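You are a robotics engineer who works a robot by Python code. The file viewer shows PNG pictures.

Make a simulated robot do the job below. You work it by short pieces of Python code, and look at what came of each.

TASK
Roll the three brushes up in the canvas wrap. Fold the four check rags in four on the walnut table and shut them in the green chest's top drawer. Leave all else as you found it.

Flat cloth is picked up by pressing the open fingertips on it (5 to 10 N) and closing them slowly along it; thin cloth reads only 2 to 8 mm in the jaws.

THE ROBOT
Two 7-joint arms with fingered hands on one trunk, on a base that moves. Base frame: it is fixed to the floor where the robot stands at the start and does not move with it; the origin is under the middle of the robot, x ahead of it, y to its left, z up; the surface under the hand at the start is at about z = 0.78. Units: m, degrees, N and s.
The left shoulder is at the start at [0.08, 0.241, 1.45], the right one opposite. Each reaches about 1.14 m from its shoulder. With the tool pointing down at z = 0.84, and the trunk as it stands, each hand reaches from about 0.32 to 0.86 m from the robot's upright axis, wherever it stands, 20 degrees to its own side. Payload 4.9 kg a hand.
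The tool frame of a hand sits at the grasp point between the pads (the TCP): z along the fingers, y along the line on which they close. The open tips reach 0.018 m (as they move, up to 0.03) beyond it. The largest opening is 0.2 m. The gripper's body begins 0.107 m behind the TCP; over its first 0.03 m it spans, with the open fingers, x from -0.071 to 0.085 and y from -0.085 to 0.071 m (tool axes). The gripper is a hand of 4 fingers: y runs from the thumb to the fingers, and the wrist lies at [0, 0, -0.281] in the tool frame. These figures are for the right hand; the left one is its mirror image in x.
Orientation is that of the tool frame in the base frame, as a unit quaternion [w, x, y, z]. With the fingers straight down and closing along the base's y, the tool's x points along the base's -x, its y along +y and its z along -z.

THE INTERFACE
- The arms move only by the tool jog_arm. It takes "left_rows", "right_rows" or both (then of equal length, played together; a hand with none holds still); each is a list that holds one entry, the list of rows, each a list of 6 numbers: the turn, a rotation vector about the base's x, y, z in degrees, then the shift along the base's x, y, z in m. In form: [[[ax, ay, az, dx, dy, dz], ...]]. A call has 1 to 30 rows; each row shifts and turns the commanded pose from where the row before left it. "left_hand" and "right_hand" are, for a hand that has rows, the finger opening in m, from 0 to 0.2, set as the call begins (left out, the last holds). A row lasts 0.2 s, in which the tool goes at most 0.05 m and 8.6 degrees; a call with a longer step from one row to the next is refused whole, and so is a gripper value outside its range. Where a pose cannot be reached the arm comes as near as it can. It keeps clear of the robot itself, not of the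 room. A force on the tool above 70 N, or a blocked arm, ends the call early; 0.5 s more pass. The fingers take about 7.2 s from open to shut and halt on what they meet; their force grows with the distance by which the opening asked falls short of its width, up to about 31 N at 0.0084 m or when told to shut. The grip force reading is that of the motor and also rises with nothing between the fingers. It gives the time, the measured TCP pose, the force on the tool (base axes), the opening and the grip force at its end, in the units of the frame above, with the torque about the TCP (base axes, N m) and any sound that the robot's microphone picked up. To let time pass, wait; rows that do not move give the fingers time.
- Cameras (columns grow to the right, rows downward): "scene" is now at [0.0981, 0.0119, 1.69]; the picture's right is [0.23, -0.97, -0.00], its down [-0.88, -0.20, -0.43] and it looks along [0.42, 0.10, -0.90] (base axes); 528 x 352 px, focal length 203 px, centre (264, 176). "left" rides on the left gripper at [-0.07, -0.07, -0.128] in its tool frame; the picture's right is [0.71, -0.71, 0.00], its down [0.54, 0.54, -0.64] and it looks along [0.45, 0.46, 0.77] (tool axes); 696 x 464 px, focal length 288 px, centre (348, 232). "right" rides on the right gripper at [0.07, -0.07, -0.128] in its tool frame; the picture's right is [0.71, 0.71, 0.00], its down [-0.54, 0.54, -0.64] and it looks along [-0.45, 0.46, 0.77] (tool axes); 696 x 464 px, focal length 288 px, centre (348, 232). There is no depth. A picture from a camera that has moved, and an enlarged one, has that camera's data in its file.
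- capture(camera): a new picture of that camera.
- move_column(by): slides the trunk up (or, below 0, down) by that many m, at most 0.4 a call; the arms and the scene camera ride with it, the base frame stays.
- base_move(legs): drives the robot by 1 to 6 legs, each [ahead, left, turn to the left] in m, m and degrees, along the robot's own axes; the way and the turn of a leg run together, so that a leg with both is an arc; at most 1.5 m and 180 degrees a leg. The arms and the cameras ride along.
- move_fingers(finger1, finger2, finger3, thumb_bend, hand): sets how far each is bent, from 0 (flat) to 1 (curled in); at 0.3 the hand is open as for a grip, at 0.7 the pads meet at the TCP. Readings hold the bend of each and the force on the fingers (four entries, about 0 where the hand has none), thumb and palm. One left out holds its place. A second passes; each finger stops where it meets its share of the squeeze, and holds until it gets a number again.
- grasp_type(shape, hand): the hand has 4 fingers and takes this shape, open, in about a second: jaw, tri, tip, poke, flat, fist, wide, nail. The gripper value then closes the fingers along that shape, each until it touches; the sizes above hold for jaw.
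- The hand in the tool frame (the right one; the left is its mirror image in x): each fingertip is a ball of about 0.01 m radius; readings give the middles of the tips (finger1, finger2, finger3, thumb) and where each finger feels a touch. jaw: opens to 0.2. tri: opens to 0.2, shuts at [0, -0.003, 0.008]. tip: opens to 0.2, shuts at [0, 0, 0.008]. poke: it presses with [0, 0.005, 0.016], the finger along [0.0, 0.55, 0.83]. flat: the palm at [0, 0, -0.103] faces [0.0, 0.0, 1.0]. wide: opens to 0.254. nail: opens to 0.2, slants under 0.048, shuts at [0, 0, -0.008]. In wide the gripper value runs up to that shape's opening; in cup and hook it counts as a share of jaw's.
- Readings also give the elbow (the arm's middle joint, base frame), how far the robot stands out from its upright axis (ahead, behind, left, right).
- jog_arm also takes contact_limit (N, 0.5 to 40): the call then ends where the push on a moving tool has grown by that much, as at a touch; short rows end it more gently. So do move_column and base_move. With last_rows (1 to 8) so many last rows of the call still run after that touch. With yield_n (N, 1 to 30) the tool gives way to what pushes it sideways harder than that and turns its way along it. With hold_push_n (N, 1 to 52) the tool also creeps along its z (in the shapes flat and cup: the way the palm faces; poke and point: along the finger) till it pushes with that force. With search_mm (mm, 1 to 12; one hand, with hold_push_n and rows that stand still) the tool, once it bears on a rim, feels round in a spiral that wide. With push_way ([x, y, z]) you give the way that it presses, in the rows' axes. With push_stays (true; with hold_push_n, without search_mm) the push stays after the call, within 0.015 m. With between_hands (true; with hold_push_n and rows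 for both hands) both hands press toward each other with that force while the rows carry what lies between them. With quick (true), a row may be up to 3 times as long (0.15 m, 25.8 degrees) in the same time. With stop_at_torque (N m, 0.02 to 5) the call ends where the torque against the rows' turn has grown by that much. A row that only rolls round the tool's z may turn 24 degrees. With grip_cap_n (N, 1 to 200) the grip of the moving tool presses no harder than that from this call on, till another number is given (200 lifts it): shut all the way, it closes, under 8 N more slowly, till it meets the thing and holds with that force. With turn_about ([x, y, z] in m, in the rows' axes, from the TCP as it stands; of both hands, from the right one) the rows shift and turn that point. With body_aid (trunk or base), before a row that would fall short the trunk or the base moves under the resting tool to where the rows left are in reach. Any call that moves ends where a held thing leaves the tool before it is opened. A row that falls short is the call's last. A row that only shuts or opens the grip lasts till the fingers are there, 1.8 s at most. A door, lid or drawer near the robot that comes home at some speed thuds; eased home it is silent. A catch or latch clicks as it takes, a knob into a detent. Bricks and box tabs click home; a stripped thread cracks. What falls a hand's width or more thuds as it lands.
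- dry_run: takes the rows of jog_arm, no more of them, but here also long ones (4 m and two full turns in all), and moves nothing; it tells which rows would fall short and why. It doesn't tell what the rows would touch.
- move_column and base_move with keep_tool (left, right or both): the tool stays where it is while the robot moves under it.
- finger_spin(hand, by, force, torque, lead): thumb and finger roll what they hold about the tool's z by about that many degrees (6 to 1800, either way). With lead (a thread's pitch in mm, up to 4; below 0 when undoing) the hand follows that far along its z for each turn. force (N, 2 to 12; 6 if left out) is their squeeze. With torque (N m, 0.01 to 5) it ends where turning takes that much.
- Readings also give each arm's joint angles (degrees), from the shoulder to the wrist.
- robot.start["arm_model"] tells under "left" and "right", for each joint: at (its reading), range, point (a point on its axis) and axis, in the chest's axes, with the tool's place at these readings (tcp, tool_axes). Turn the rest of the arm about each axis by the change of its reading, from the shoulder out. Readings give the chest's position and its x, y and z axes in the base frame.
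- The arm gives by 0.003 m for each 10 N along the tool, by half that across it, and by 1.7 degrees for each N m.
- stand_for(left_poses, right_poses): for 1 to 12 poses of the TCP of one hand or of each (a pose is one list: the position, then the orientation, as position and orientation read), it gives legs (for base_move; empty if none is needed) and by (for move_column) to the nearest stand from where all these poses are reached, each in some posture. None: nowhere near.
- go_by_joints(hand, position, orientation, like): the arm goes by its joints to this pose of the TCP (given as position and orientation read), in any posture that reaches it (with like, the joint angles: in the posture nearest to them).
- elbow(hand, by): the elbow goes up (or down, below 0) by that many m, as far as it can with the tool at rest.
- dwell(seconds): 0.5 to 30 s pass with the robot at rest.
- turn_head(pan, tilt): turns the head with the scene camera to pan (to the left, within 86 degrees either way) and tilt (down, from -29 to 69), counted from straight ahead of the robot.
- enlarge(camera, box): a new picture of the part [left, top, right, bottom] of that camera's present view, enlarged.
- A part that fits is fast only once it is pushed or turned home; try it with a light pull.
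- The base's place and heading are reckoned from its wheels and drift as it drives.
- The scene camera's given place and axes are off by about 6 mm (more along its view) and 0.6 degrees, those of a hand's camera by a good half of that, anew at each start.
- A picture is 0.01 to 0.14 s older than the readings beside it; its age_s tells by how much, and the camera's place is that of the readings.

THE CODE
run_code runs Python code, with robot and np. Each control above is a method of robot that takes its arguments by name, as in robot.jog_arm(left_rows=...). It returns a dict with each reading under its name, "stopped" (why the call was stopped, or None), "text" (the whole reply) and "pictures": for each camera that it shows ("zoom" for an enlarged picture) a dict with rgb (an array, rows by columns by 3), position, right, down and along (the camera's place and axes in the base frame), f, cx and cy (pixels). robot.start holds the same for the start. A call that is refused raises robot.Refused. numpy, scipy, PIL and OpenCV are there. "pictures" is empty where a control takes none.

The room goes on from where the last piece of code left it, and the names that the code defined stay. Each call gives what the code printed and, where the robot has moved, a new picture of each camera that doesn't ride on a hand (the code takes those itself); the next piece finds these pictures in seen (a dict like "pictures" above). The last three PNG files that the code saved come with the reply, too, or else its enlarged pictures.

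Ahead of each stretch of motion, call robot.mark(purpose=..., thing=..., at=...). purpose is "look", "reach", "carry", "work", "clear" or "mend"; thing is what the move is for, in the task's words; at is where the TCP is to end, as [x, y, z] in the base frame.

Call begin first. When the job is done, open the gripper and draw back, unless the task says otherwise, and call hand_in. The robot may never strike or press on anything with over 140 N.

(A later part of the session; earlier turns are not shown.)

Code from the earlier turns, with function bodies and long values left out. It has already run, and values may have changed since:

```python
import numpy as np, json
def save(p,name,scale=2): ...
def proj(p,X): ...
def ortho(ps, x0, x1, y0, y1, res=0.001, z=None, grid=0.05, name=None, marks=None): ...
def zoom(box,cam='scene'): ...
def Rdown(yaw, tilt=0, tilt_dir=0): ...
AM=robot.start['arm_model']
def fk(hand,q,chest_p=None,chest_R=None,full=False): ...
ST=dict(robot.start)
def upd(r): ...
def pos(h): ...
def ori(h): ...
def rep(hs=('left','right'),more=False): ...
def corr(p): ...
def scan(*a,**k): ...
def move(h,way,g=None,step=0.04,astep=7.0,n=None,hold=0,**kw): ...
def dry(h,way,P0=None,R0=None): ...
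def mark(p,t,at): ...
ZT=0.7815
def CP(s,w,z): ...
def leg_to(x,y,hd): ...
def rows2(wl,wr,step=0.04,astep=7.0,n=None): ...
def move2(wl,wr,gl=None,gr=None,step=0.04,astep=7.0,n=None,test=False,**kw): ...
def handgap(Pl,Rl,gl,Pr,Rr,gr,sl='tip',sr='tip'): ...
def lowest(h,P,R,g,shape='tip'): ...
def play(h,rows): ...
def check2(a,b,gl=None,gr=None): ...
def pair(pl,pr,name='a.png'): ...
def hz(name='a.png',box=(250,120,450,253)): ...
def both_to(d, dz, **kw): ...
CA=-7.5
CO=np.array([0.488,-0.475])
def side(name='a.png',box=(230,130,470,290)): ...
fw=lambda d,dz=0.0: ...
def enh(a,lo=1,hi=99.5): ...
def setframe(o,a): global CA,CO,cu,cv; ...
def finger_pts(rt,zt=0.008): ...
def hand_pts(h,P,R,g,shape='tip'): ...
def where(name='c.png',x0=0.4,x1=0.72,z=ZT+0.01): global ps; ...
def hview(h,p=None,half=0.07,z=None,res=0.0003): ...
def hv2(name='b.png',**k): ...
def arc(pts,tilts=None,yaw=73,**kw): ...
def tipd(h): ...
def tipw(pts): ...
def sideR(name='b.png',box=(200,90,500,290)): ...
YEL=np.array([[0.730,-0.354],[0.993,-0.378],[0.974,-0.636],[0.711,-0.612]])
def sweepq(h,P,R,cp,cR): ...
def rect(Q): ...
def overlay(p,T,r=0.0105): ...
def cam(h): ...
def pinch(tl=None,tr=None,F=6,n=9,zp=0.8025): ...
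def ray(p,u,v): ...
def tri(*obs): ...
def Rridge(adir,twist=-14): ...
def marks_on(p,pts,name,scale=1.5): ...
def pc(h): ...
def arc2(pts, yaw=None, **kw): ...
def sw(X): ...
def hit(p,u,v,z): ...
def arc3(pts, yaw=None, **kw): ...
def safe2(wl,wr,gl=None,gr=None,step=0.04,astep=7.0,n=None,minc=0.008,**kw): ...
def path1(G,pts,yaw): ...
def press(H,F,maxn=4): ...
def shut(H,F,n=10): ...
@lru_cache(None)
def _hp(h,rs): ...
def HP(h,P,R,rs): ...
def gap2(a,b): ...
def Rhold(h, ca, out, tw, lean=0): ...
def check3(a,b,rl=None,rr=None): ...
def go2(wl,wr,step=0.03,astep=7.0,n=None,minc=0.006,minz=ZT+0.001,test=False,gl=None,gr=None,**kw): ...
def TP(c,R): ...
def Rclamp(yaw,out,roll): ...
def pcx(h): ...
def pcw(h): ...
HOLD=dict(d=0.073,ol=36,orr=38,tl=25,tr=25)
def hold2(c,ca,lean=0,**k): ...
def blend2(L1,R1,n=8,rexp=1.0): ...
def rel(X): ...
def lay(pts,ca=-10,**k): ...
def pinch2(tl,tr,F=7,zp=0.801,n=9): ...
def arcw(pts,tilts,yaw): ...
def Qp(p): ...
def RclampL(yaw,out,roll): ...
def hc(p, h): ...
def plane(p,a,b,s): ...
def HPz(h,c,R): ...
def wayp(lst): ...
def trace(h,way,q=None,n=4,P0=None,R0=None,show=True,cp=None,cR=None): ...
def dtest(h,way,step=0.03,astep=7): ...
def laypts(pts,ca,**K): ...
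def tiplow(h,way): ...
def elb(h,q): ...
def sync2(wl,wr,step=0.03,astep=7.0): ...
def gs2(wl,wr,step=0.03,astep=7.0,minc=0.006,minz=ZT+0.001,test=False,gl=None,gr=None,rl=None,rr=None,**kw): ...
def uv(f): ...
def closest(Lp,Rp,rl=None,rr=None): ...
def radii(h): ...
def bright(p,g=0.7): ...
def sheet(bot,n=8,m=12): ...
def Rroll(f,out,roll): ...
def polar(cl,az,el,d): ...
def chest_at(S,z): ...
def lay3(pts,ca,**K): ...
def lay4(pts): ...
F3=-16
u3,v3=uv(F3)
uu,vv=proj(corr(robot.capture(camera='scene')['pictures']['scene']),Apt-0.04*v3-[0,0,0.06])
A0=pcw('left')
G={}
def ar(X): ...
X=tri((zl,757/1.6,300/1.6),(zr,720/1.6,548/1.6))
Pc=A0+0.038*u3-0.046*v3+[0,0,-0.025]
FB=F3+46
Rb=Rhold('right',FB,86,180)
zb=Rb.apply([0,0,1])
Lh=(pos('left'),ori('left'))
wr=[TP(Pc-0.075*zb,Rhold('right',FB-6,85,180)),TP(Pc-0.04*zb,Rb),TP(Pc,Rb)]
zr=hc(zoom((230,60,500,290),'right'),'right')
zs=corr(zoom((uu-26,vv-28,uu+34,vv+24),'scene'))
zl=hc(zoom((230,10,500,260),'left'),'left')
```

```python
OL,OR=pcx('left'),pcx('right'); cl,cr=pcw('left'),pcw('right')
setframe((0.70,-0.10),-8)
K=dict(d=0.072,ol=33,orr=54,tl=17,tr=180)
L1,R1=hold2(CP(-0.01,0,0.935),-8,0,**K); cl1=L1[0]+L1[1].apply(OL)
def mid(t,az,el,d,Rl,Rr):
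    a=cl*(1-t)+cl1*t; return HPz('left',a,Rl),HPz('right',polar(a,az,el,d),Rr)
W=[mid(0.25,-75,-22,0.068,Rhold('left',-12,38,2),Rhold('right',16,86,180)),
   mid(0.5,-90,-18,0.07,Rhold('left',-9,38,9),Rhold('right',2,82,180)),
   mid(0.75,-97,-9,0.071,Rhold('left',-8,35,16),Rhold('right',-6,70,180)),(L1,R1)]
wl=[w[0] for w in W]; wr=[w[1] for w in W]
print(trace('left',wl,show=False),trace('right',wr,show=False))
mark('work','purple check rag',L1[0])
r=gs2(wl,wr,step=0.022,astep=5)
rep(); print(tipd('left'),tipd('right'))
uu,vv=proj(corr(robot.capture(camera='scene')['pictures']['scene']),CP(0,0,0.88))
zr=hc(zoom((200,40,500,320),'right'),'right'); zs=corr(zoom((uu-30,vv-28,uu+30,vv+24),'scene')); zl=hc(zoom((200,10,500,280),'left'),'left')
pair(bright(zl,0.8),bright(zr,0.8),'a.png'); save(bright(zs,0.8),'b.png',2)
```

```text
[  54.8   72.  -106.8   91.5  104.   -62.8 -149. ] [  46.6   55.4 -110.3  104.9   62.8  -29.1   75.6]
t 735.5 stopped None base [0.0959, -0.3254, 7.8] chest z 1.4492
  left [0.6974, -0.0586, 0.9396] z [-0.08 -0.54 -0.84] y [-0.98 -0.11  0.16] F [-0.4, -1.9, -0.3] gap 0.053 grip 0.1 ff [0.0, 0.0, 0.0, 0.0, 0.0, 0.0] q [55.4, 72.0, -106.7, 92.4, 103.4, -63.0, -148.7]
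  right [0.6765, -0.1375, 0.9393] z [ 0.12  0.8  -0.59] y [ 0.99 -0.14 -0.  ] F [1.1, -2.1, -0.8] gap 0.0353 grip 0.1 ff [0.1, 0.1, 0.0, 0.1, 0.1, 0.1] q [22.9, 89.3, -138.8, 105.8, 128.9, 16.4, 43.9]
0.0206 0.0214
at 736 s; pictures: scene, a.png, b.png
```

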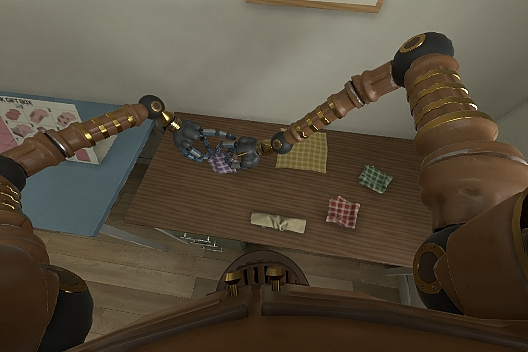

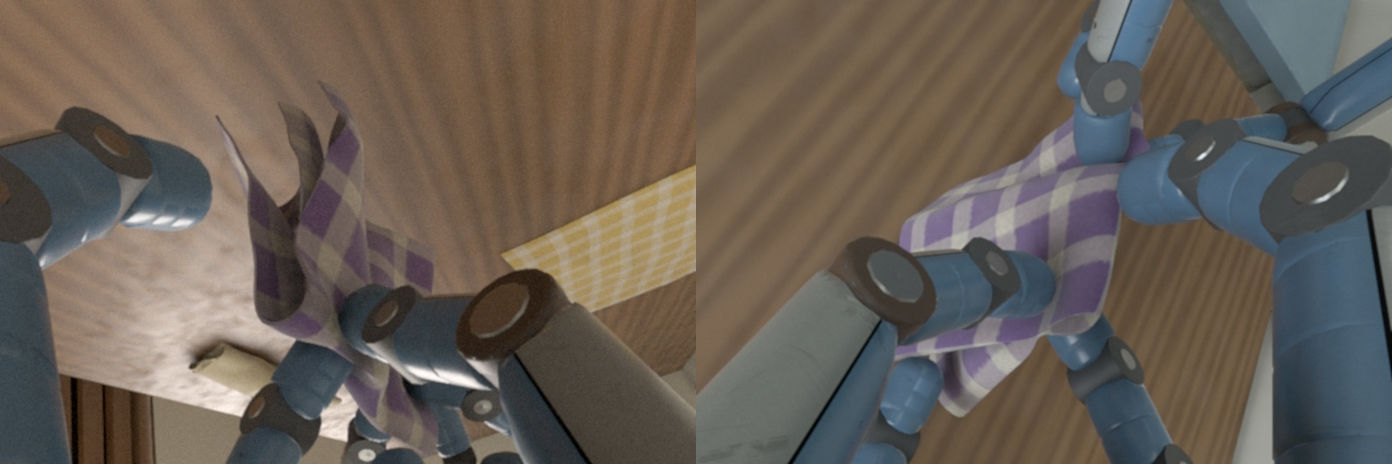

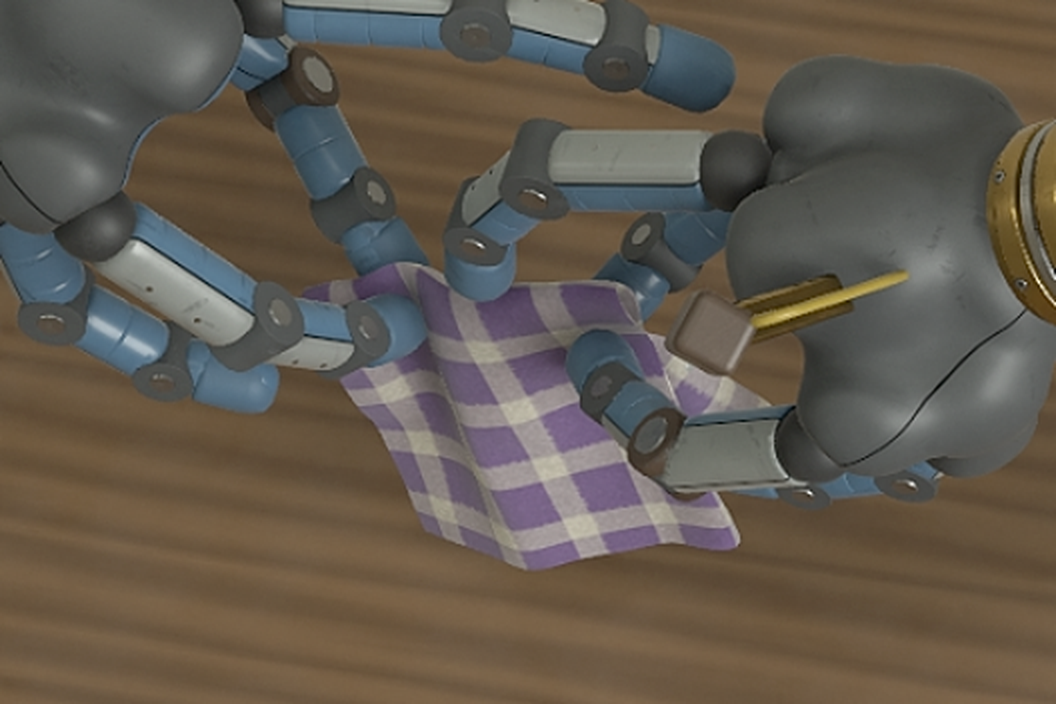

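```python
K=dict(d=0.074,ol=33,orr=44,tl=20,tr=180)
pts=[(0.005,0.915,-18),(-0.01,0.89,-28),(-0.04,0.868,-34),(-0.07,0.851,-39),(-0.10,0.838,-42)]
rel_=[(-0.118,0.839,-42,0.085),(-0.138,0.843,-40,0.115),(-0.142,0.865,-32,0.16),(-0.13,0.91,-20,0.20)]
def relw(ca):
    wl=[];wr=[]
    for s,z,ln,d in rel_:
        L,R_=hold2(CP(s,0,z),ca,ln,**{**K,'d':d}); wl.append(L); wr.append(R_)
    return wl,wr
wl,wr=laypts(pts,-8,**K); a,b=relw(-8)
gs2(wl+a,wr+b,step=0.02,astep=6,test=True); trace('right',wr+b); trace('left',wl+a); print(ST['right_elbow'])
```

```text
NOT MOVED 19 [0.023 0.024 0.024 0.02  0.019 0.019 0.019 0.019 0.019 0.019 0.019 0.023
 0.03  0.033 0.04  0.048 0.055 0.062 0.066] 0.787 left hand would fall short: row 11, 12, 13 (row 11: joint 7 at its end (1 is at the shoulder); short by 0.02 m and 2.0 degrees; another posture of the arm reaches the last pose; with body_aid the robot looks for a place from which the rows are in reach)
left fingertips at the last pose, as now bent (base frame): [[0.586, 0.07, 0.869], [0.576, 0.015, 0.908], [0.589, -0.086, 1.007], [0.596, 0.018, 0.911]]
right fingertips at the last pose, as now bent (base frame): [[0.545, -0.142, 0.938], [0.567,
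right [ 0.691 -0.14   0.917] [  10.7   95.  -146.5  108.7  161.3   33.1   12.5] 0.0 0.0
right [ 0.676 -0.138  0.891] [ 9.900e+00  8.850e+01 -1.465e+02  1.092e+02  1.633e+02  4.600e+01
  1.000e-01] 0.0 0.0
right [ 0.646 -0.134  0.868] [   8.9   82.4 -146.5  109.4  162.5   55.6   -7. ] 0.0 0.0
right [ 0.617 -0.13   0.85 ] [   7.8   76.8 -146.5  109.   160.9   63.6  -12.5] 0.0 0.0
right [ 0.587 -0.126  0.837] [   6.6   72.3 -146.5  108.5  159.4   69.3  -15.9] 0.0 0.0
right [ 0.568 -0.129  0.838] [   6.9   71.1 -146.5  110.1  159.    71.5  -17.3] 0.0 0.0
right [ 0.547 -0.141  0.842] [   9.8   70.  -146.5  113.3  158.1   71.9  -19. ] 0.0 0.0
right [ 0.539 -0.163  0.865] [  14.7   74.4 -146.4  119.6  160.1   65.7  -16.2] 0.0 0.0
right [ 0.549 -0.184  0.912] [  17.3   86.1 -146.5  126.1  163.5   53.3   -4.6] 0.0003 0.2
left [ 0.711 -0.06   0.92 ] [  62.8   67.2 -109.    98.2   92.9  -49.  -152.4] 0.0 0.0
left [ 0.695 -0.058  0.895] [  70.    62.8 -113.3  101.8   86.4  -40.5 -158.7] 0.0 0.0
left [ 0.665 -0.053  0.873] [  77.2   60.  -118.6  104.4   83.4  -34.8 -165. ] 0.0 0.0
left [ 0.635 -0.049  0.856] [  79.4   63.8 -127.2  106.1   87.1  -22.5 -171.5] 0.0001 0.0
left [ 0.605 -0.045  0.843] [  75.1   71.6 -137.7  108.2   90.    -6.  -171.5] 0.0021 0.9
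left [ 0.588 -0.037  0.844] [  75.8   73.6 -140.1  109.8   90.    -3.7 -171.5] 0.0027 1.2
left [ 0.57  -0.019  0.848] [  78.8   74.7 -139.9  111.5   90.    -6.9 -171.5] 0.004 1.7
left [0.57  0.003 0.87 ] [  87.2   68.8 -128.3  111.6   90.1  -30.4 -171.5] 0.0015 0.6
left [0.586 0.021 0.915] [  80.    75.7 -121.9  110.6   98.2  -40.7 -162.9] 0.0 0.0
[0.642, -0.644, 1.413]
at 736 s; pictures: scene
```

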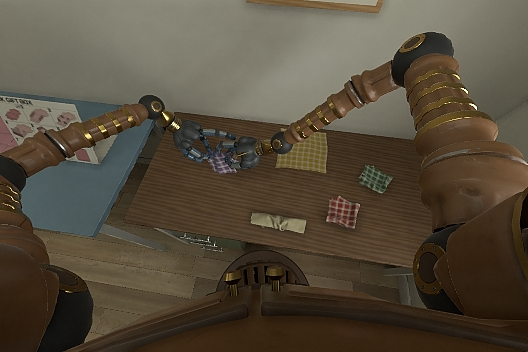

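```python
import inspect
rep(more=True)
print(K,pts,rel_,OL,OR,CO,CA)
ps=cam('scene'); pl=cam('left'); pr=cam('right')
from PIL import Image
Image.fromarray(ps['rgb']).resize((1056,704),Image.LANCZOS).save('s.png')
Image.fromarray(pl['rgb']).save('l.png'); Image.fromarray(pr['rgb']).save('r.png')
```

```text
t 735.5 stopped None base [0.0959, -0.3254, 7.8] chest z 1.4492
  left [0.6974, -0.0586, 0.9396] z [-0.08 -0.54 -0.84] y [-0.98 -0.11  0.16] F [-0.4, -1.9, -0.3] gap 0.053 grip 0.1 ff [0.0, 0.0, 0.0, 0.0, 0.0, 0.0] q [55.4, 72.0, -106.7, 92.4, 103.4, -63.0, -148.7]
    tips [[-0.0669, -0.0003, 0.0078], [-0.0013, 0.0127, 0.0068], [0.1403, -0.0002, -0.01], [-0.0001, -0.0079, 0.0066]] bend [0.47, 0.7, 0.04, 0.7] T [0.31, 0.09, 0.33] elbow [0.367, 0.282, 1.3]
  right [0.6765, -0.1375, 0.9393] z [ 0.12  0.8  -0.59] y [ 0.99 -0.14 -0.  ] F [1.1, -2.1, -0.8] gap 0.0353 grip 0.1 ff [0.1, 0.1, 0.0, 0.1, 0.1, 0.1] q [22.9, 89.3, -138.8, 105.8, 128.9, 16.4, 43.9]
    tips [[0.0496, -0.0004, 0.0079], [-0.0002, 0.0163, 0.008], [-0.0682, 0.0005, 0.008], [0.0, -0.0046, 0.0033]] bend [0.54, 0.68, 0.47, 0.72] T [0.03, -0.05, 0.48] elbow [0.642, -0.644, 1.413]
{'d': 0.074, 'ol': 33, 'orr': 44, 'tl': 20, 'tr': 180} [(0.005, 0.915, -18), (-0.01, 0.89, -28), (-0.04, 0.868, -34), (-0.07, 0.851, -39), (-0.1, 0.838, -42)] [(-0.118, 0.839, -42, 0.085), (-0.138, 0.843, -40, 0.115), (-0.142, 0.865, -32, 0.16), (-0.13, 0.91, -20, 0.2)] [5.00e-05 2.35e-03 6.50e-03] [-5.00e-05  7.05e-03  6.20e-03] [ 0.7 -0.1] -8
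at 736 s; pictures: s.png, l.png, r.png
```

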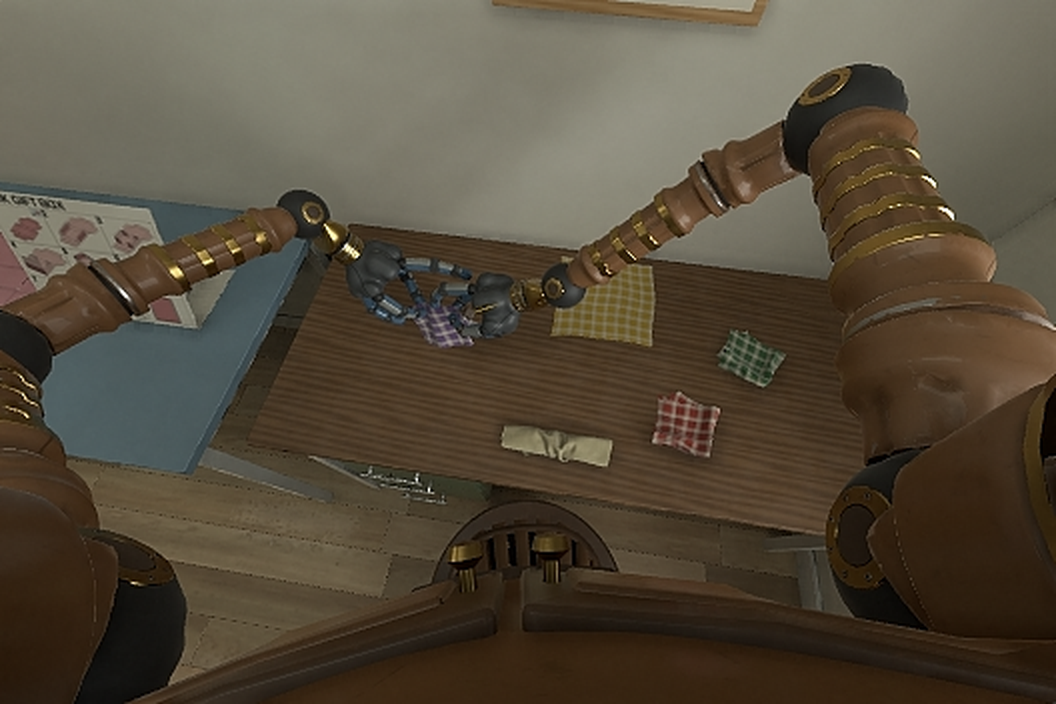

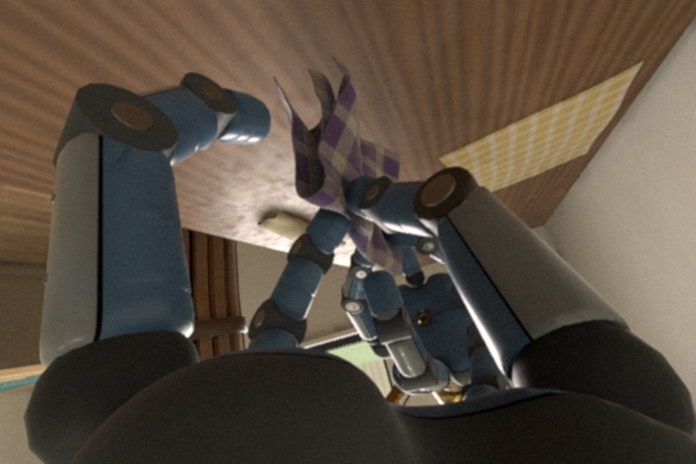

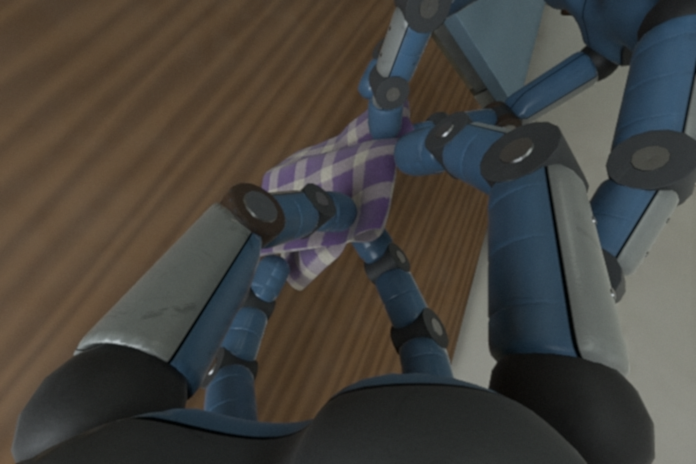

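```python
for ca,o in [(5,(0.71,-0.09)),(10,(0.72,-0.08)),(15,(0.73,-0.07)),(10,(0.75,-0.08))]:
    setframe(o,ca)
    wl,wr=laypts(pts,ca,**K); rl_,rr_=relw(ca)
    print('---',ca,o)
    gs2(wl+rl_,wr+rr_,step=0.022,astep=6,test=True)
    ql=trace('left',wl,show=False); qr=trace('right',wr,show=False); print(ql,qr)
```

```text
--- 5 (0.71, -0.09)
NOT MOVED 19 [0.023 0.024 0.024 0.022 0.019 0.019 0.019 0.019 0.019 0.019 0.019 0.02
 0.029 0.032 0.039 0.047 0.055 0.062 0.066] 0.7866 every row is in reach

[  93.    55.7 -133.4  113.3   47.4  -21.5 -139.4] [  17.1   73.6 -146.5  106.9  146.5   50.6  -20.5]
--- 10 (0.72, -0.08)
NOT MOVED 19 [0.023 0.023 0.024 0.022 0.02  0.019 0.019 0.019 0.019 0.019 0.019 0.019
 0.027 0.032 0.038 0.046 0.054 0.062 0.066] 0.7873 every row is in reach

[  95.7   52.6 -133.7  114.3   36.9  -24.1 -129.6] [  18.    75.2 -146.5  104.4  141.2   43.3  -17.6]
--- 15 (0.73, -0.07)
NOT MOVED 20 [0.023 0.023 0.024 0.022 0.021 0.019 0.019 0.019 0.019 0.019 0.019 0.019
 0.019 0.028 0.032 0.039 0.046 0.055 0.062 0.066] 0.7866 every row is in reach

[  97.9   49.7 -134.1  115.1   27.5  -27.  -120.8] [  18.3   76.8 -146.5  101.2  134.    36.6  -12.3]
--- 10 (0.75, -0.08)
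NOT MOVED 19 [0.023 0.023 0.024 0.022 0.02  0.019 0.019 0.019 0.019 0.019 0.019 0.019
 0.027 0.032 0.038 0.046 0.054 0.062 0.066] 0.7873 every row is in reach

[  91.3   51.7 -130.   111.5   38.8  -24.5 -129.6] [  17.3   76.7 -146.5  101.3  139.4   40.6  -13.3]
at 736 s; pictures: scene
```

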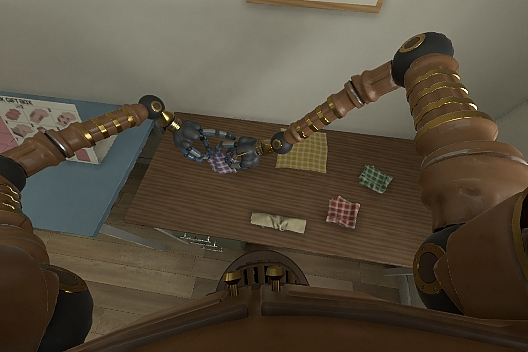

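```python
ca=8; setframe((0.71,-0.09),ca)
wl,wr=laypts([(0.0,0.932,-9)]+pts,ca,**K)
mark('work','purple check rag',wl[-1][0])
r=gs2(wl,wr,step=0.022,astep=6)
rep()
pl=cam('left'); pr=cam('right'); pair(pl,pr,'a.png')
z=zoom([160,120,290,215]); save(z,'z.png',1)
```

```text
t 739.3 stopped None base [0.0959, -0.3255, 7.8] chest z 1.4496
  left [0.6038, -0.064, 0.8433] z [ 0.63 -0.46 -0.62] y [-0.78 -0.4  -0.49] F [0.5, -3.5, -1.1] gap 0.053 grip 0.1 ff [0.0, 0.0, 0.0, 0.0, 0.0, 0.1] q [94.4, 54.7, -135.0, 114.9, 37.0, -22.3, -129.1]
  right [0.6087, -0.1458, 0.8365] z [ 0.38  0.75 -0.54] y [0.74 0.1  0.67] F [1.2, -0.7, 0.2] gap 0.0353 grip 0.1 ff [0.0, 0.0, 0.0, 0.0, 0.1, 0.0] q [21.6, 72.2, -144.5, 106.7, 144.6, 44.7, -25.2]
at 740 s; pictures: scene, a.png, z.png
```

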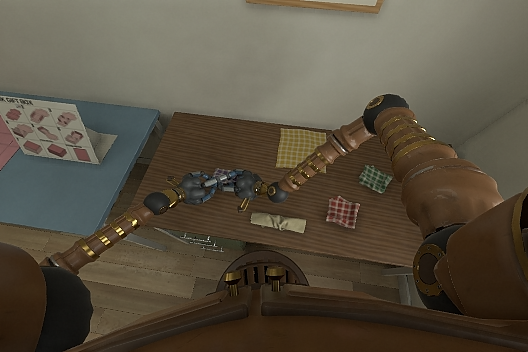

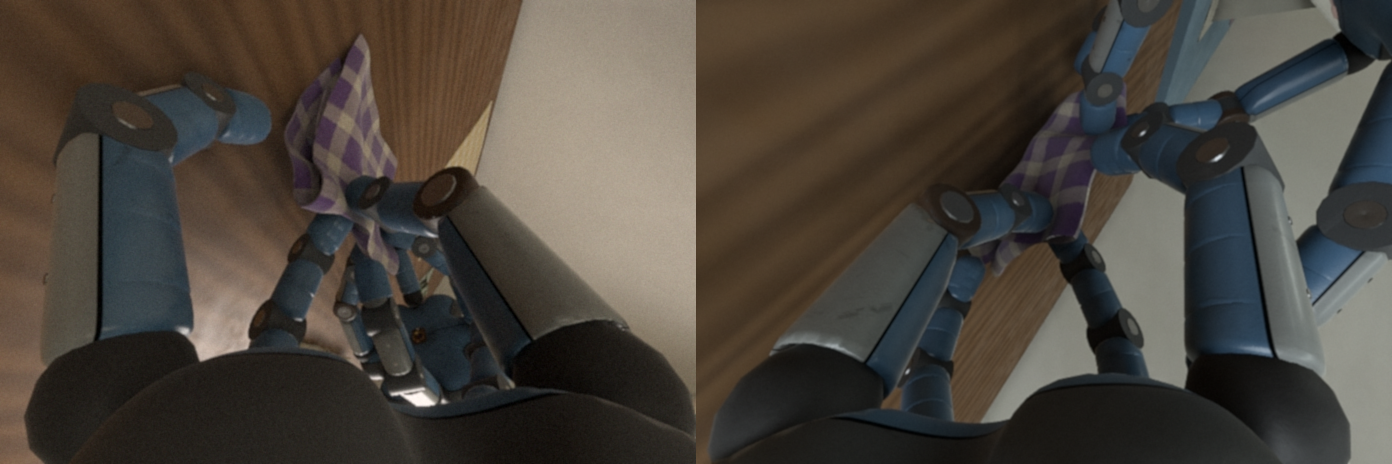

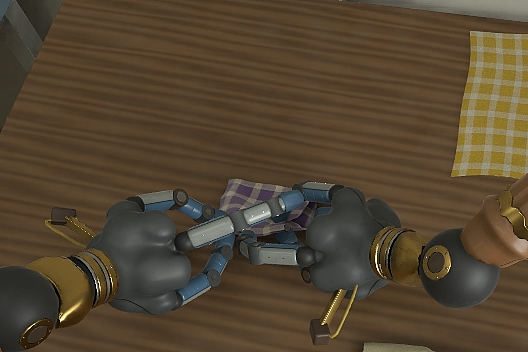

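```python
rl_,rr_=relw(ca)
mark('clear','purple check rag',rl_[-1][0])
upd(robot.move_fingers(hand='left',finger2=0.62,thumb_bend=0.65))
upd(robot.move_fingers(hand='right',finger2=0.63,thumb_bend=0.64))
r=gs2(rl_,rr_,step=0.022,astep=6)
rep()
pl=cam('left'); pr=cam('right'); pair(pl,pr,'a.png')
z=zoom([160,120,290,215]); save(z,'z.png',1)
```

```text
t 744.5 stopped None base [0.0959, -0.3255, 7.8] chest z 1.4506
  left [0.5677, -0.0049, 0.9157] z [ 0.36 -0.5  -0.79] y [-0.9  -0.42 -0.15] F [0.1, -2.1, -0.1] gap 0.0558 grip 0.0 ff [0.0, 0.0, 0.0, 0.0, 0.0, 0.0] q [81.3, 79.5, -130.0, 121.3, 70.6, -26.5, -123.9]
  right [0.5891, -0.2127, 0.9117] z [ 0.15  0.72 -0.68] y [0.93 0.13 0.34] F [2.0, 0.2, -1.5] gap 0.0406 grip 0.1 ff [0.1, 0.1, 0.0, 0.0, 0.0, 0.0] q [29.8, 87.3, -142.8, 119.6, 157.1, 25.3, -17.2]
at 745 s; pictures: scene, a.png, z.png
```

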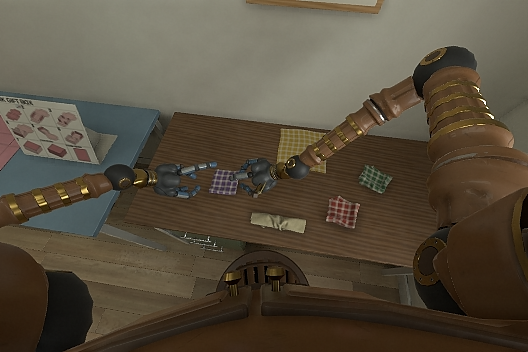

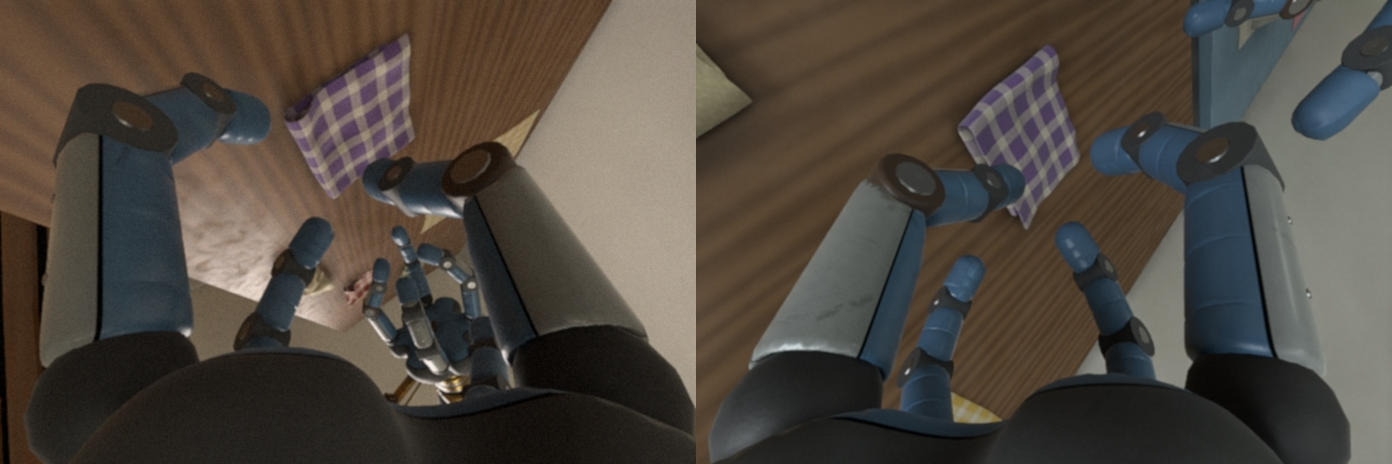

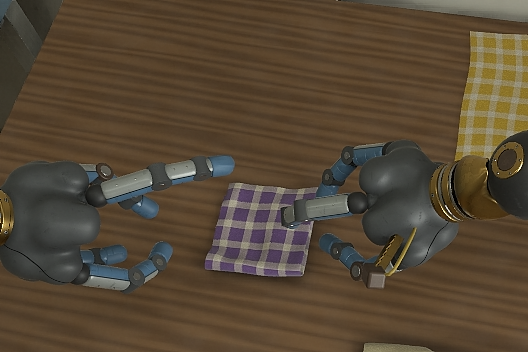

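```python
zp=corr(zoom([190,150,260,205])); zy=corr(zoom([262,115,342,180])); 
a=ortho(bright(zp),0.52,0.78,-0.25,0.03,res=0.0005,z=ZT+0.01,name='a.png')
b=ortho(bright(zy),0.66,1.04,-0.70,-0.30,res=0.0006,z=ZT,name='b.png',marks=YEL)
zc1=corr(zoom([145,215,255,270])); save(bright(zc1,0.55),'c.png',2)
print(zc1['position'],zc1['f'],zc1['rgb'].shape)
```

```text
Traceback (most recent call last):
  File "code285", line 3, in <module>
    b=ortho(bright(zy),0.66,1.04,-0.70,-0.30,res=0.0006,z=ZT,name='b.png',marks=YEL)
  File "code4", line 27, in ortho
    for m_ in (marks or []):
               ^^^^^^^^^^^
ValueError: The truth value of an array with more than one element is ambiguous. Use a.any() or a.all()
at 745 s; pictures: a.png
```

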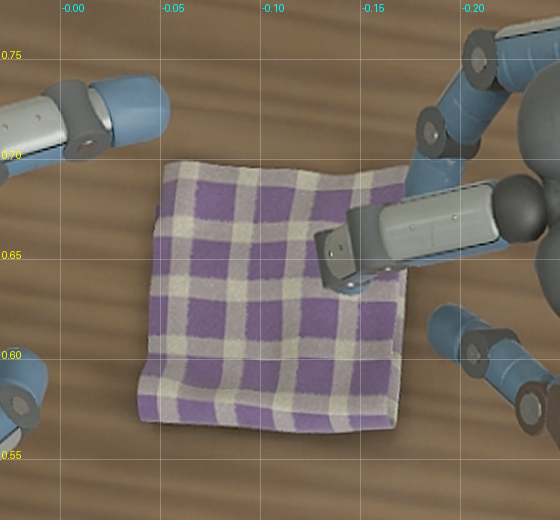

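```python
PUR=np.array([[0.570,-0.040],[0.566,-0.168],[0.696,-0.174],[0.699,-0.052]])
b=ortho(bright(zy),0.66,1.04,-0.70,-0.30,res=0.0006,z=ZT,name='b.png',marks=list(YEL))
zc1=corr(zoom([145,215,255,270])); save(bright(zc1,0.55),'c.png',2)
print(zc1['position'],zc1['f'],zc1['rgb'].shape)
print(HOLD, AM['left']['range'], AM['right']['range'])
```

```text
[ 0.19836427 -0.31553507  1.68824918] 973.6 (352, 528, 3)
{'d': 0.073, 'ol': 36, 'orr': 38, 'tl': 25, 'tr': 25} [[-107.0, 107.0], [-66.0, 124.0], [-147.0, 147.0], [2.0, 147.0], [-164.0, 164.0], [-115.0, 115.0], [-172.0, 172.0]] [[-107.0, 107.0], [-66.0, 124.0], [-147.0, 147.0], [2.0, 147.0], [-164.0, 164.0], [-115.0, 115.0], [-172.0, 172.0]]
at 745 s; pictures: b.png, c.png
```

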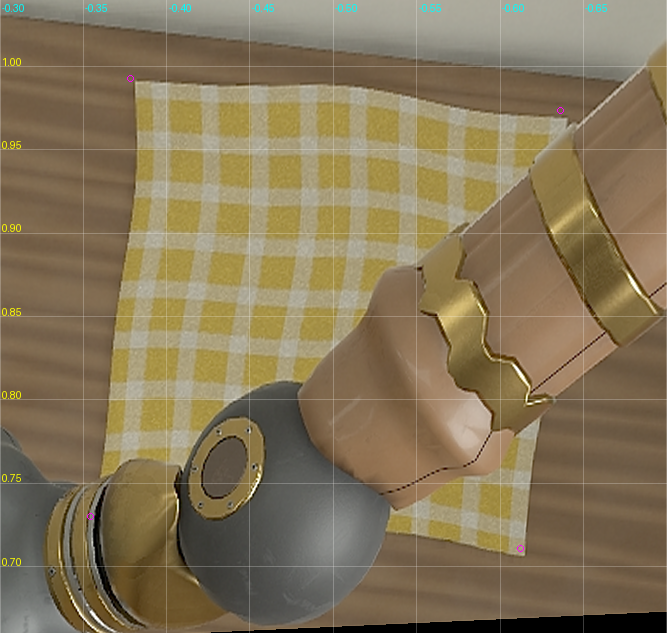

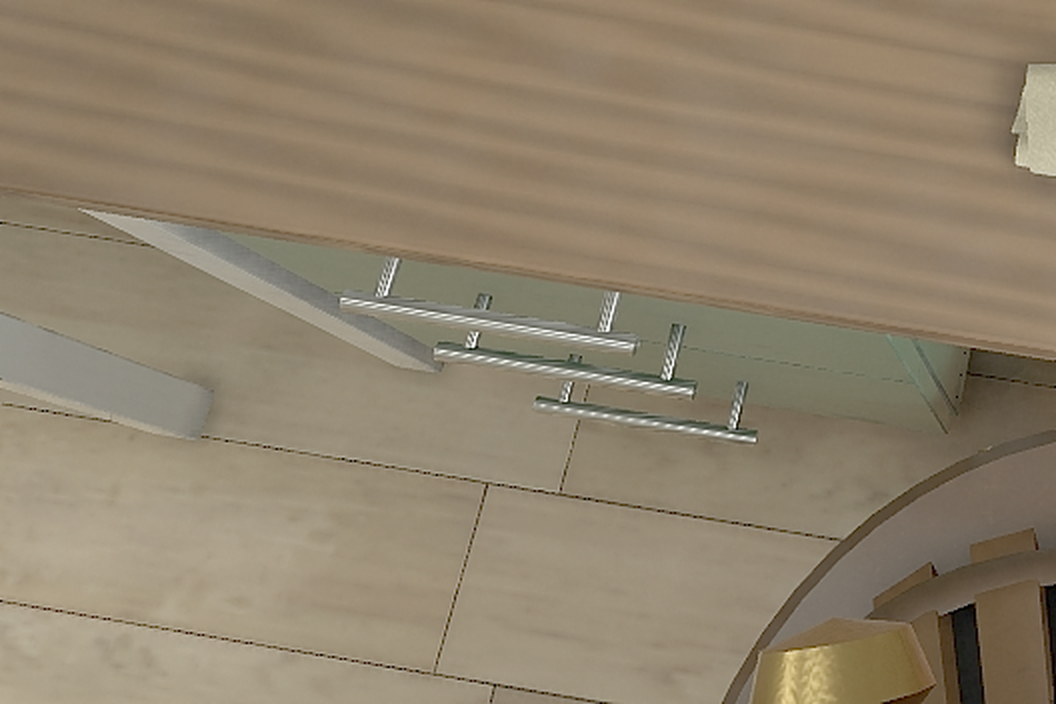

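```python
import linecache
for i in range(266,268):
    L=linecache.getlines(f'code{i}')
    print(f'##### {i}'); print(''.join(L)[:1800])
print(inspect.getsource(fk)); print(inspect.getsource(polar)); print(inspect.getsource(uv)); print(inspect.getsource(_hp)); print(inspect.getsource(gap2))
rep(more=True)
```

```text
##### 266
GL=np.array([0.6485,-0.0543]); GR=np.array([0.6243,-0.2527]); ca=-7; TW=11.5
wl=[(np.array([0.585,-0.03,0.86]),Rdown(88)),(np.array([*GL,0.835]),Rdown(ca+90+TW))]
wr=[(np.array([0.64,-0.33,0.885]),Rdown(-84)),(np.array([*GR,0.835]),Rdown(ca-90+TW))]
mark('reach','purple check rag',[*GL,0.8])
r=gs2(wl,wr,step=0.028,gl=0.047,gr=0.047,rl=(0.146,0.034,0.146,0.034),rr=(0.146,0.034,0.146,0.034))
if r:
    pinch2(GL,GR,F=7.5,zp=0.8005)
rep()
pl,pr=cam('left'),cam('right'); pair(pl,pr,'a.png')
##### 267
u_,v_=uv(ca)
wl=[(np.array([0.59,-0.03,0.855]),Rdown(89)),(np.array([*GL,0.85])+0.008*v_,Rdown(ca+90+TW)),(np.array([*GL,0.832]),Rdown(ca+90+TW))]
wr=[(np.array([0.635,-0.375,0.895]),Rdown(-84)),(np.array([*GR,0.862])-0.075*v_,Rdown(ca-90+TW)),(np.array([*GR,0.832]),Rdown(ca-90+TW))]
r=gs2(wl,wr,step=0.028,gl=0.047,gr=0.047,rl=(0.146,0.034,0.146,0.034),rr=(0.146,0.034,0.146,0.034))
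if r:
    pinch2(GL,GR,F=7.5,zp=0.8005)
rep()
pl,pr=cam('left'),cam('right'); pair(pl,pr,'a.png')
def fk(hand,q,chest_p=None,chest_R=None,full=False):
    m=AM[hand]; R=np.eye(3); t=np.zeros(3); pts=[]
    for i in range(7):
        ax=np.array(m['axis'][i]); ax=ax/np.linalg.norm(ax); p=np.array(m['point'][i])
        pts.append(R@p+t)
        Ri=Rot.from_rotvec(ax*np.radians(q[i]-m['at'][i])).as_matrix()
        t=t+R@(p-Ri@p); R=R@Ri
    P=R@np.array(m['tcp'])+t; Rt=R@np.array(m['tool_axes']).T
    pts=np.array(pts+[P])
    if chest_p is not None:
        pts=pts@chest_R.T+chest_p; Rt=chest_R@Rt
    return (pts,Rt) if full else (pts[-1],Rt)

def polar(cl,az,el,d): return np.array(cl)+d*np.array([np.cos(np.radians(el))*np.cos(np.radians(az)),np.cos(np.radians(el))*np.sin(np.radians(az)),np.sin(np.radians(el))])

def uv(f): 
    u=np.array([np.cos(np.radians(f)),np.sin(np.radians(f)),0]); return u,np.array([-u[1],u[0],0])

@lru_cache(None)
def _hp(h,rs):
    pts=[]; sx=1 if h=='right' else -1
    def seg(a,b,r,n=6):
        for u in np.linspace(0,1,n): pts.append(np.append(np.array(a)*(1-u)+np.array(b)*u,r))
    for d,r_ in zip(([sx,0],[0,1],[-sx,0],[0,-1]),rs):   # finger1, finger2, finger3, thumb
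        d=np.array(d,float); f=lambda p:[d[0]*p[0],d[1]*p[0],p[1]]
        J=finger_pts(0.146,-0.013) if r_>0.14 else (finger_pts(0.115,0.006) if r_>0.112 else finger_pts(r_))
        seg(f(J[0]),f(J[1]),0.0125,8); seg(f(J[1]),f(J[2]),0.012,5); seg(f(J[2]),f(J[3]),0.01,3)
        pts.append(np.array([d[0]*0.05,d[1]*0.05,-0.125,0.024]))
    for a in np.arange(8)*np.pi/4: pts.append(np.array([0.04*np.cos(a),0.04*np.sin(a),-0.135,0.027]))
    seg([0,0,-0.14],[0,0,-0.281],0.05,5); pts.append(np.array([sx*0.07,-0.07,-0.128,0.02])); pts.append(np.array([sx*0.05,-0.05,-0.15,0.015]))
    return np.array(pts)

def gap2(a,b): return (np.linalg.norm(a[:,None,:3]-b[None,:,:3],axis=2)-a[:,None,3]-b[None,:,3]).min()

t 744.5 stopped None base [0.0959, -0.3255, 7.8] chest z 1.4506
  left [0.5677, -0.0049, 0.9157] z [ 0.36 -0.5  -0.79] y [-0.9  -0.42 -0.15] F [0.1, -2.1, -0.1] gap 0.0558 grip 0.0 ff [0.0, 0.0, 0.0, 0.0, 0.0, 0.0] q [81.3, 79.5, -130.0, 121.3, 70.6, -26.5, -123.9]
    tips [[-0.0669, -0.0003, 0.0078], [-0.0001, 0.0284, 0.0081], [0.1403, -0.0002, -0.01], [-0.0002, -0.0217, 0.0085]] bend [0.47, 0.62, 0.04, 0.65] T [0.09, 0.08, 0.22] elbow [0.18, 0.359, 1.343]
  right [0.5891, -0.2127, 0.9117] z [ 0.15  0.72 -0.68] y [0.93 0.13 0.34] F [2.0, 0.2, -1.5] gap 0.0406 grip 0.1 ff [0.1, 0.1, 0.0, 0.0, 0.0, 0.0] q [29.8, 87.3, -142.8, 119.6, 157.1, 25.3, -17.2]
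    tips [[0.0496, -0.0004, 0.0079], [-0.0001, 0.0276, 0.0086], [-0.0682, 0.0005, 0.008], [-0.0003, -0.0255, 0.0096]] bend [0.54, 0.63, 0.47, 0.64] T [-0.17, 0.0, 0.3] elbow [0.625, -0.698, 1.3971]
at 745 s; pictures: none, as the robot has not moved
```

```python
lg=leg_to(0.105,-0.50,-9); print(lg)
mark('reach','yellow check rag',[0.649,-0.33,0.915])
upd(robot.base_move(legs=[lg]))
rep()
ps=corr(cam('scene')); uu,vv=proj(ps,[0.85,-0.495,ZT]); print(uu,vv)
zy=corr(zoom([uu-45,vv-32,uu+45,vv+32]))
b=ortho(bright(zy),0.66,1.04,-0.70,-0.30,res=0.0006,z=ZT,name='b.png',marks=list(YEL))
pl,pr=cam('left'),cam('right'); pair(pl,pr,'a.png')
```

```text
[0.010966068931365158, -0.1750214448265596, -16.8]
t 746.6 stopped None base [0.103, -0.4983, -9.2] chest z 1.4506
  left [0.6475, -0.3286, 0.9159] z [ 0.2  -0.58 -0.79] y [-0.98 -0.14 -0.15] F [0.1, -2.0, 1.2] gap 0.0558 grip 0.0 ff [0.0, 0.0, 0.0, 0.0, 0.1, 0.0] q [81.3, 79.5, -130.0, 121.3, 70.6, -26.4, -124.0]
  right [0.6081, -0.5335, 0.9111] z [ 0.35  0.65 -0.68] y [ 0.93 -0.14  0.34] F [0.5, -2.5, -1.7] gap 0.0406 grip 0.1 ff [0.0, 0.0, 0.0, 0.1, 0.0, 0.0] q [29.8, 87.3, -142.8, 119.5, 157.1, 25.3, -17.2]
229.2748250821329 152.7884792183368
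at 747 s; pictures: scene, b.png, a.png
```

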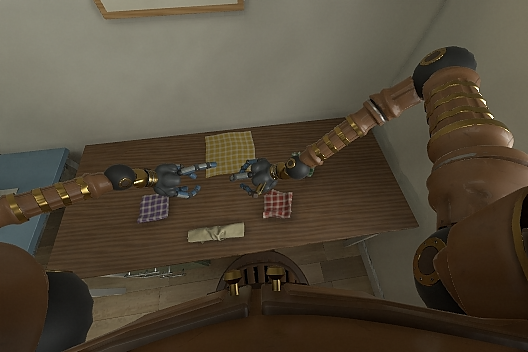

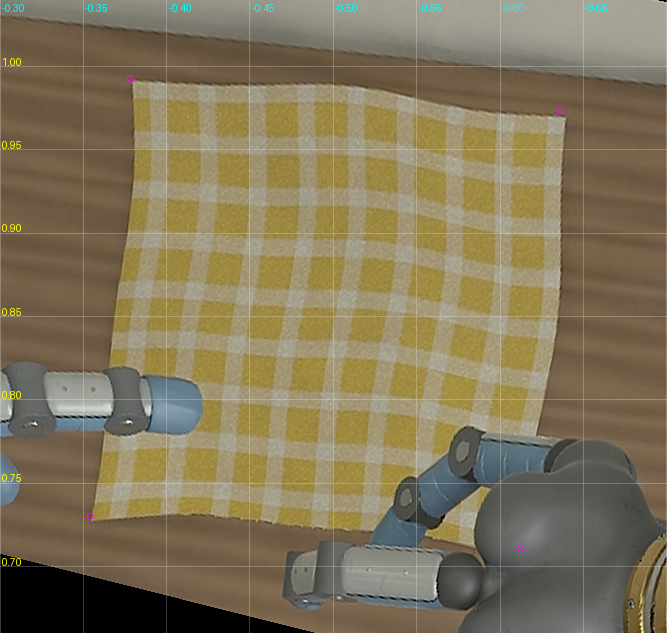

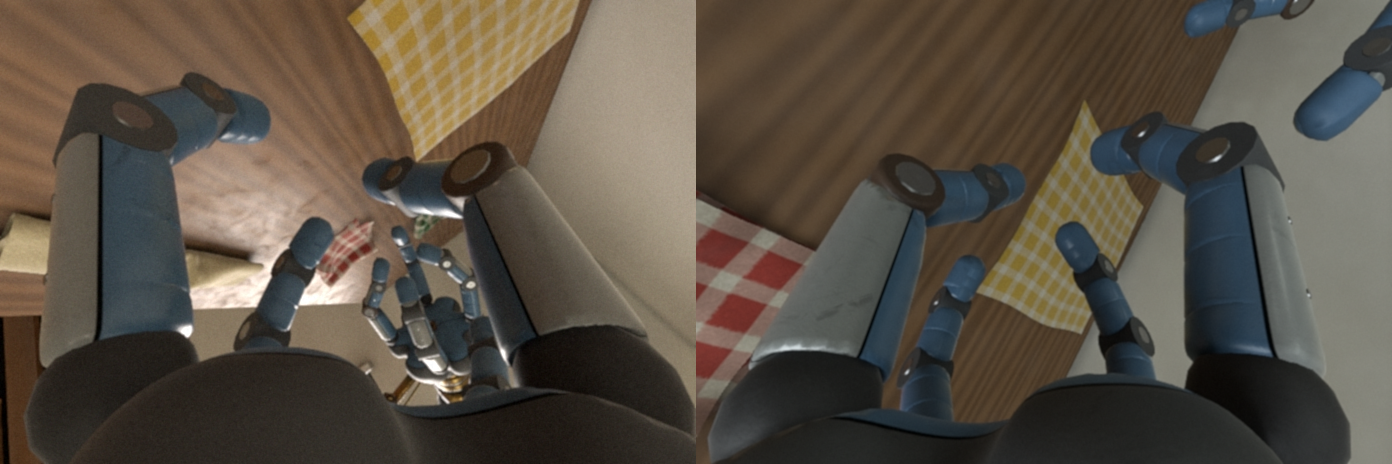

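```python
GL=np.array([0.859,-0.3995]); GR=np.array([0.841,-0.605]); ca=-5; TW=11.5
u_,v_=uv(ca)
wl=[(np.array([0.76,-0.35,0.895]),Rhold('left',ca,15,TW)),(np.array([*GL,0.85])+0.008*v_,Rdown(ca+90+TW)),(np.array([*GL,0.832]),Rdown(ca+90+TW))]
wr=[(np.array([0.73,-0.66,0.905]),Rhold('right',ca,20,180+TW)),(np.array([*GR,0.862])-0.075*v_,Rdown(ca-90+TW)),(np.array([*GR,0.832]),Rdown(ca-90+TW))]
gs2(wl,wr,step=0.028,test=True,rl=(0.146,0.034,0.146,0.034),rr=(0.146,0.034,0.146,0.034))
ql=trace('left',wl); qr=trace('right',wr); print(elb('left',ql),elb('right',qr))
# later: lift, turn, lay
OL=OR=np.array([0,0,0.008]); c0=np.array([*(GL+GR)/2,0.7925]); d0=np.linalg.norm(GL-GR)
K=dict(d=d0,ol=0,orr=0,tl=TW,tr=180+TW); F1=32
setframe(np.array([0.745,-0.49])+0.096*uv(F1)[0][:2],F1); print(CO)
seq=[(c0+[0,0,0.06],ca,0),(c0+[0,0,0.125],ca,0),(c0+[0,0.005,0.15],ca+8,0)]
seq=seq+[(seq[2][0]*(1-t)+CP(0.012,0,0.94)*t,(ca+8)*(1-t)+F1*t,-4*t) for t in (0.25,0.5,0.75,1.0)]
W=[hold2(c,f,ln,**K) for c,f,ln in seq]; a=[w[0] for w in W]; b=[w[1] for w in W]
pts1=[(0.005,0.92,-14),(-0.025,0.897,-20),(-0.06,0.867,-21),(-0.09,0.837,-22),(-0.118,0.813,-22),(-0.13,0.811,-22),(-0.168,0.822,-18)]
a2,b2=laypts(pts1,F1,**K)
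trace('left',a+a2,q=ql,P0=wl[-1][0],R0=wl[-1][1]); trace('right',b+b2,q=qr,P0=wr[-1][0],R0=wr[-1][1])
zc2=corr(zoom([100,245,210,300])); save(bright(zc2,0.55),'c.png',2)
```

```text
NOT MOVED 16 [0.04  0.041 0.044 0.046 0.048 0.052 0.056 0.056 0.05  0.045 0.04  0.037
 0.029 0.024 0.019 0.016] 0.814 right hand would fall short: row 5, 6 (row 5: joint 3, 5 at its end (1 is at the shoulder); short by 0.016 m and 4.0 degrees; another posture of the arm reaches the last pose; with body_aid the robot looks for a place from which the rows are in reach)
left fingertips at the last pose, as now bent (base frame): [[0.851, -0.333, 0.824], [0.83, -0.403, 0.824], [0.875, -0.539, 0.842], [0.881, -0.397, 0.824]]
right fingertips at the last pose, as now bent (base frame): [[0.835, -0.555, 0.824], [0.868
left [ 0.76  -0.35   0.895] [  53.7   83.  -121.1   99.9   87.2  -49.2 -119. ] 0.0 0.0
left [ 0.86  -0.392  0.85 ] [  33.    80.4 -121.3   76.6   86.9  -57.6 -117.2] 0.0 0.0
left [ 0.859 -0.4    0.832] [  31.5   78.7 -121.7   74.4   86.5  -56.8 -117.3] 0.0 0.0
right [ 0.73  -0.66   0.905] [  20.8   99.3 -142.1   94.7  125.3  -22.2   26.3] 0.0 0.0
right [ 0.834 -0.68   0.862] [   4.3   92.8 -146.5   67.8  123.3  -41.1   30.9] 0.0 0.0
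right [ 0.841 -0.605  0.832] [  -3.1   87.5 -145.3   59.2  124.   -43.2   33. ] 0.0 0.0
[[ 0.633 -0.137  1.341]
 [ 0.859 -0.4    1.112]] [[ 0.588 -0.769  1.397]
 [ 0.841 -0.605  1.112]]
[ 0.82641262 -0.43912775]
left [ 0.859 -0.399  0.86 ] [  32.6   81.2 -120.9   77.5   87.3  -58.2 -116.3] 0.0 0.0
left [ 0.859 -0.399  0.926] [  34.6   86.6 -118.4   83.4   89.7  -61.4 -114.7] 0.0 0.0
left [ 0.845 -0.394  0.95 ] [  36.7   89.2 -117.9   88.4   89.8  -62.2 -104.5] 0.0 0.0
left [ 0.828 -0.38   0.95 ] [  39.2   90.1 -118.9   92.9   87.3  -60.9  -94.5] 0.0 0.0
left [ 0.812 -0.367  0.949] [  41.3   90.9 -119.8   97.    84.6  -60.1  -84.5] 0.0 0.0
left [ 0.796 -0.355  0.949] [  43.1   91.4 -120.6  100.7   81.8  -60.   -74.5] 0.0 0.0
left [ 0.781 -0.346  0.948] [  44.5   91.7 -121.2  103.9   79.1  -60.3  -64.6] 0.0 0.0
left [ 0.774 -0.35   0.928] [  41.6   90.9 -125.   108.6   63.6  -62.8  -49.7] 0.0 0.0
left [ 0.748 -0.366  0.905] [  38.2   87.9 -127.9  112.1   53.   -68.1  -38.5] 0.0 0.0
left [ 0.718 -0.385  0.874] [  35.7   84.1 -130.   112.6   48.3  -70.8  -33.1] 0.0 0.0
left [ 0.693 -0.401  0.844] [  33.1   80.2 -131.9  112.    44.3  -73.   -28.8] 0.0 0.0
left [ 0.669 -0.416  0.82 ] [  31.2   76.9 -133.1  111.2   41.9  -74.3  -26. ] 0.0 0.0
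left [ 0.659 -0.422  0.818] [  30.5   76.2 -133.2  111.7   41.5  -75.3  -24.8] 0.0 0.0
left [ 0.627 -0.442  0.83 ] [  30.5   76.  -131.4  114.8   44.1  -75.6  -24.4] 0.0 0.0
right [ 0.841 -0.605  0.86 ] [  -2.3   90.9 -145.1   62.9  124.2  -43.6   34.2] 0.0 0.0
right [ 0.841 -0.605  0.926] [  -0.6   98.  -144.1   69.7  125.2  -45.2   35.7] 0.0 0.0
right [ 0.855 -0.6    0.95 ] [  -0.2   98.7 -141.5   67.9  125.1  -48.6   26.7] 0.0 0.0
right [ 0.865 -0.583  0.95 ] [  -1.5   97.5 -140.3   65.6  123.8  -49.2   20.4] 0.0 0.0
right [ 0.874 -0.563  0.949] [  -2.9   96.2 -139.    63.1  122.7  -49.8   13.7] 0.0 0.0
right [ 0.883 -0.543  0.949] [  -4.3   94.8 -137.5   60.4  121.8  -50.4    6.8] 0.0 0.0
right [ 0.891 -0.521  0.948] [  -5.9   93.3 -135.9   57.3  121.2  -51.1   -0.5] 0.0 0.0
right [ 0.884 -0.525  0.928] [  -2.5   96.5 -140.9   70.3  113.3  -33.2   10.3] 0.0 0.0
right [ 0.858 -0.541  0.905] [  -0.8   98.5 -146.5   80.4   96.   -20.5   29.5] 0.0 0.0
right [ 0.828 -0.56   0.874] [   2.3   96.3 -146.3   85.    76.8  -19.5   45.6] 0.0 0.0
right [ 0.802 -0.576  0.844] [   7.    92.  -143.6   87.9   60.9  -22.2   55.4] 0.0 0.0
right [ 0.778 -0.591  0.82 ] [  10.6   88.7 -142.2   89.9   52.8  -24.5   59. ] 0.0 0.0
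right [ 0.768 -0.597  0.818] [  12.2   88.3 -141.8   91.5   50.2  -25.6   60.2] 0.0 0.0
right [ 0.737 -0.617  0.83 ] [  12.4   91.9 -143.9   96.5   54.7  -26.2   59. ] 0.0 0.0
at 747 s; pictures: scene, c.png
```

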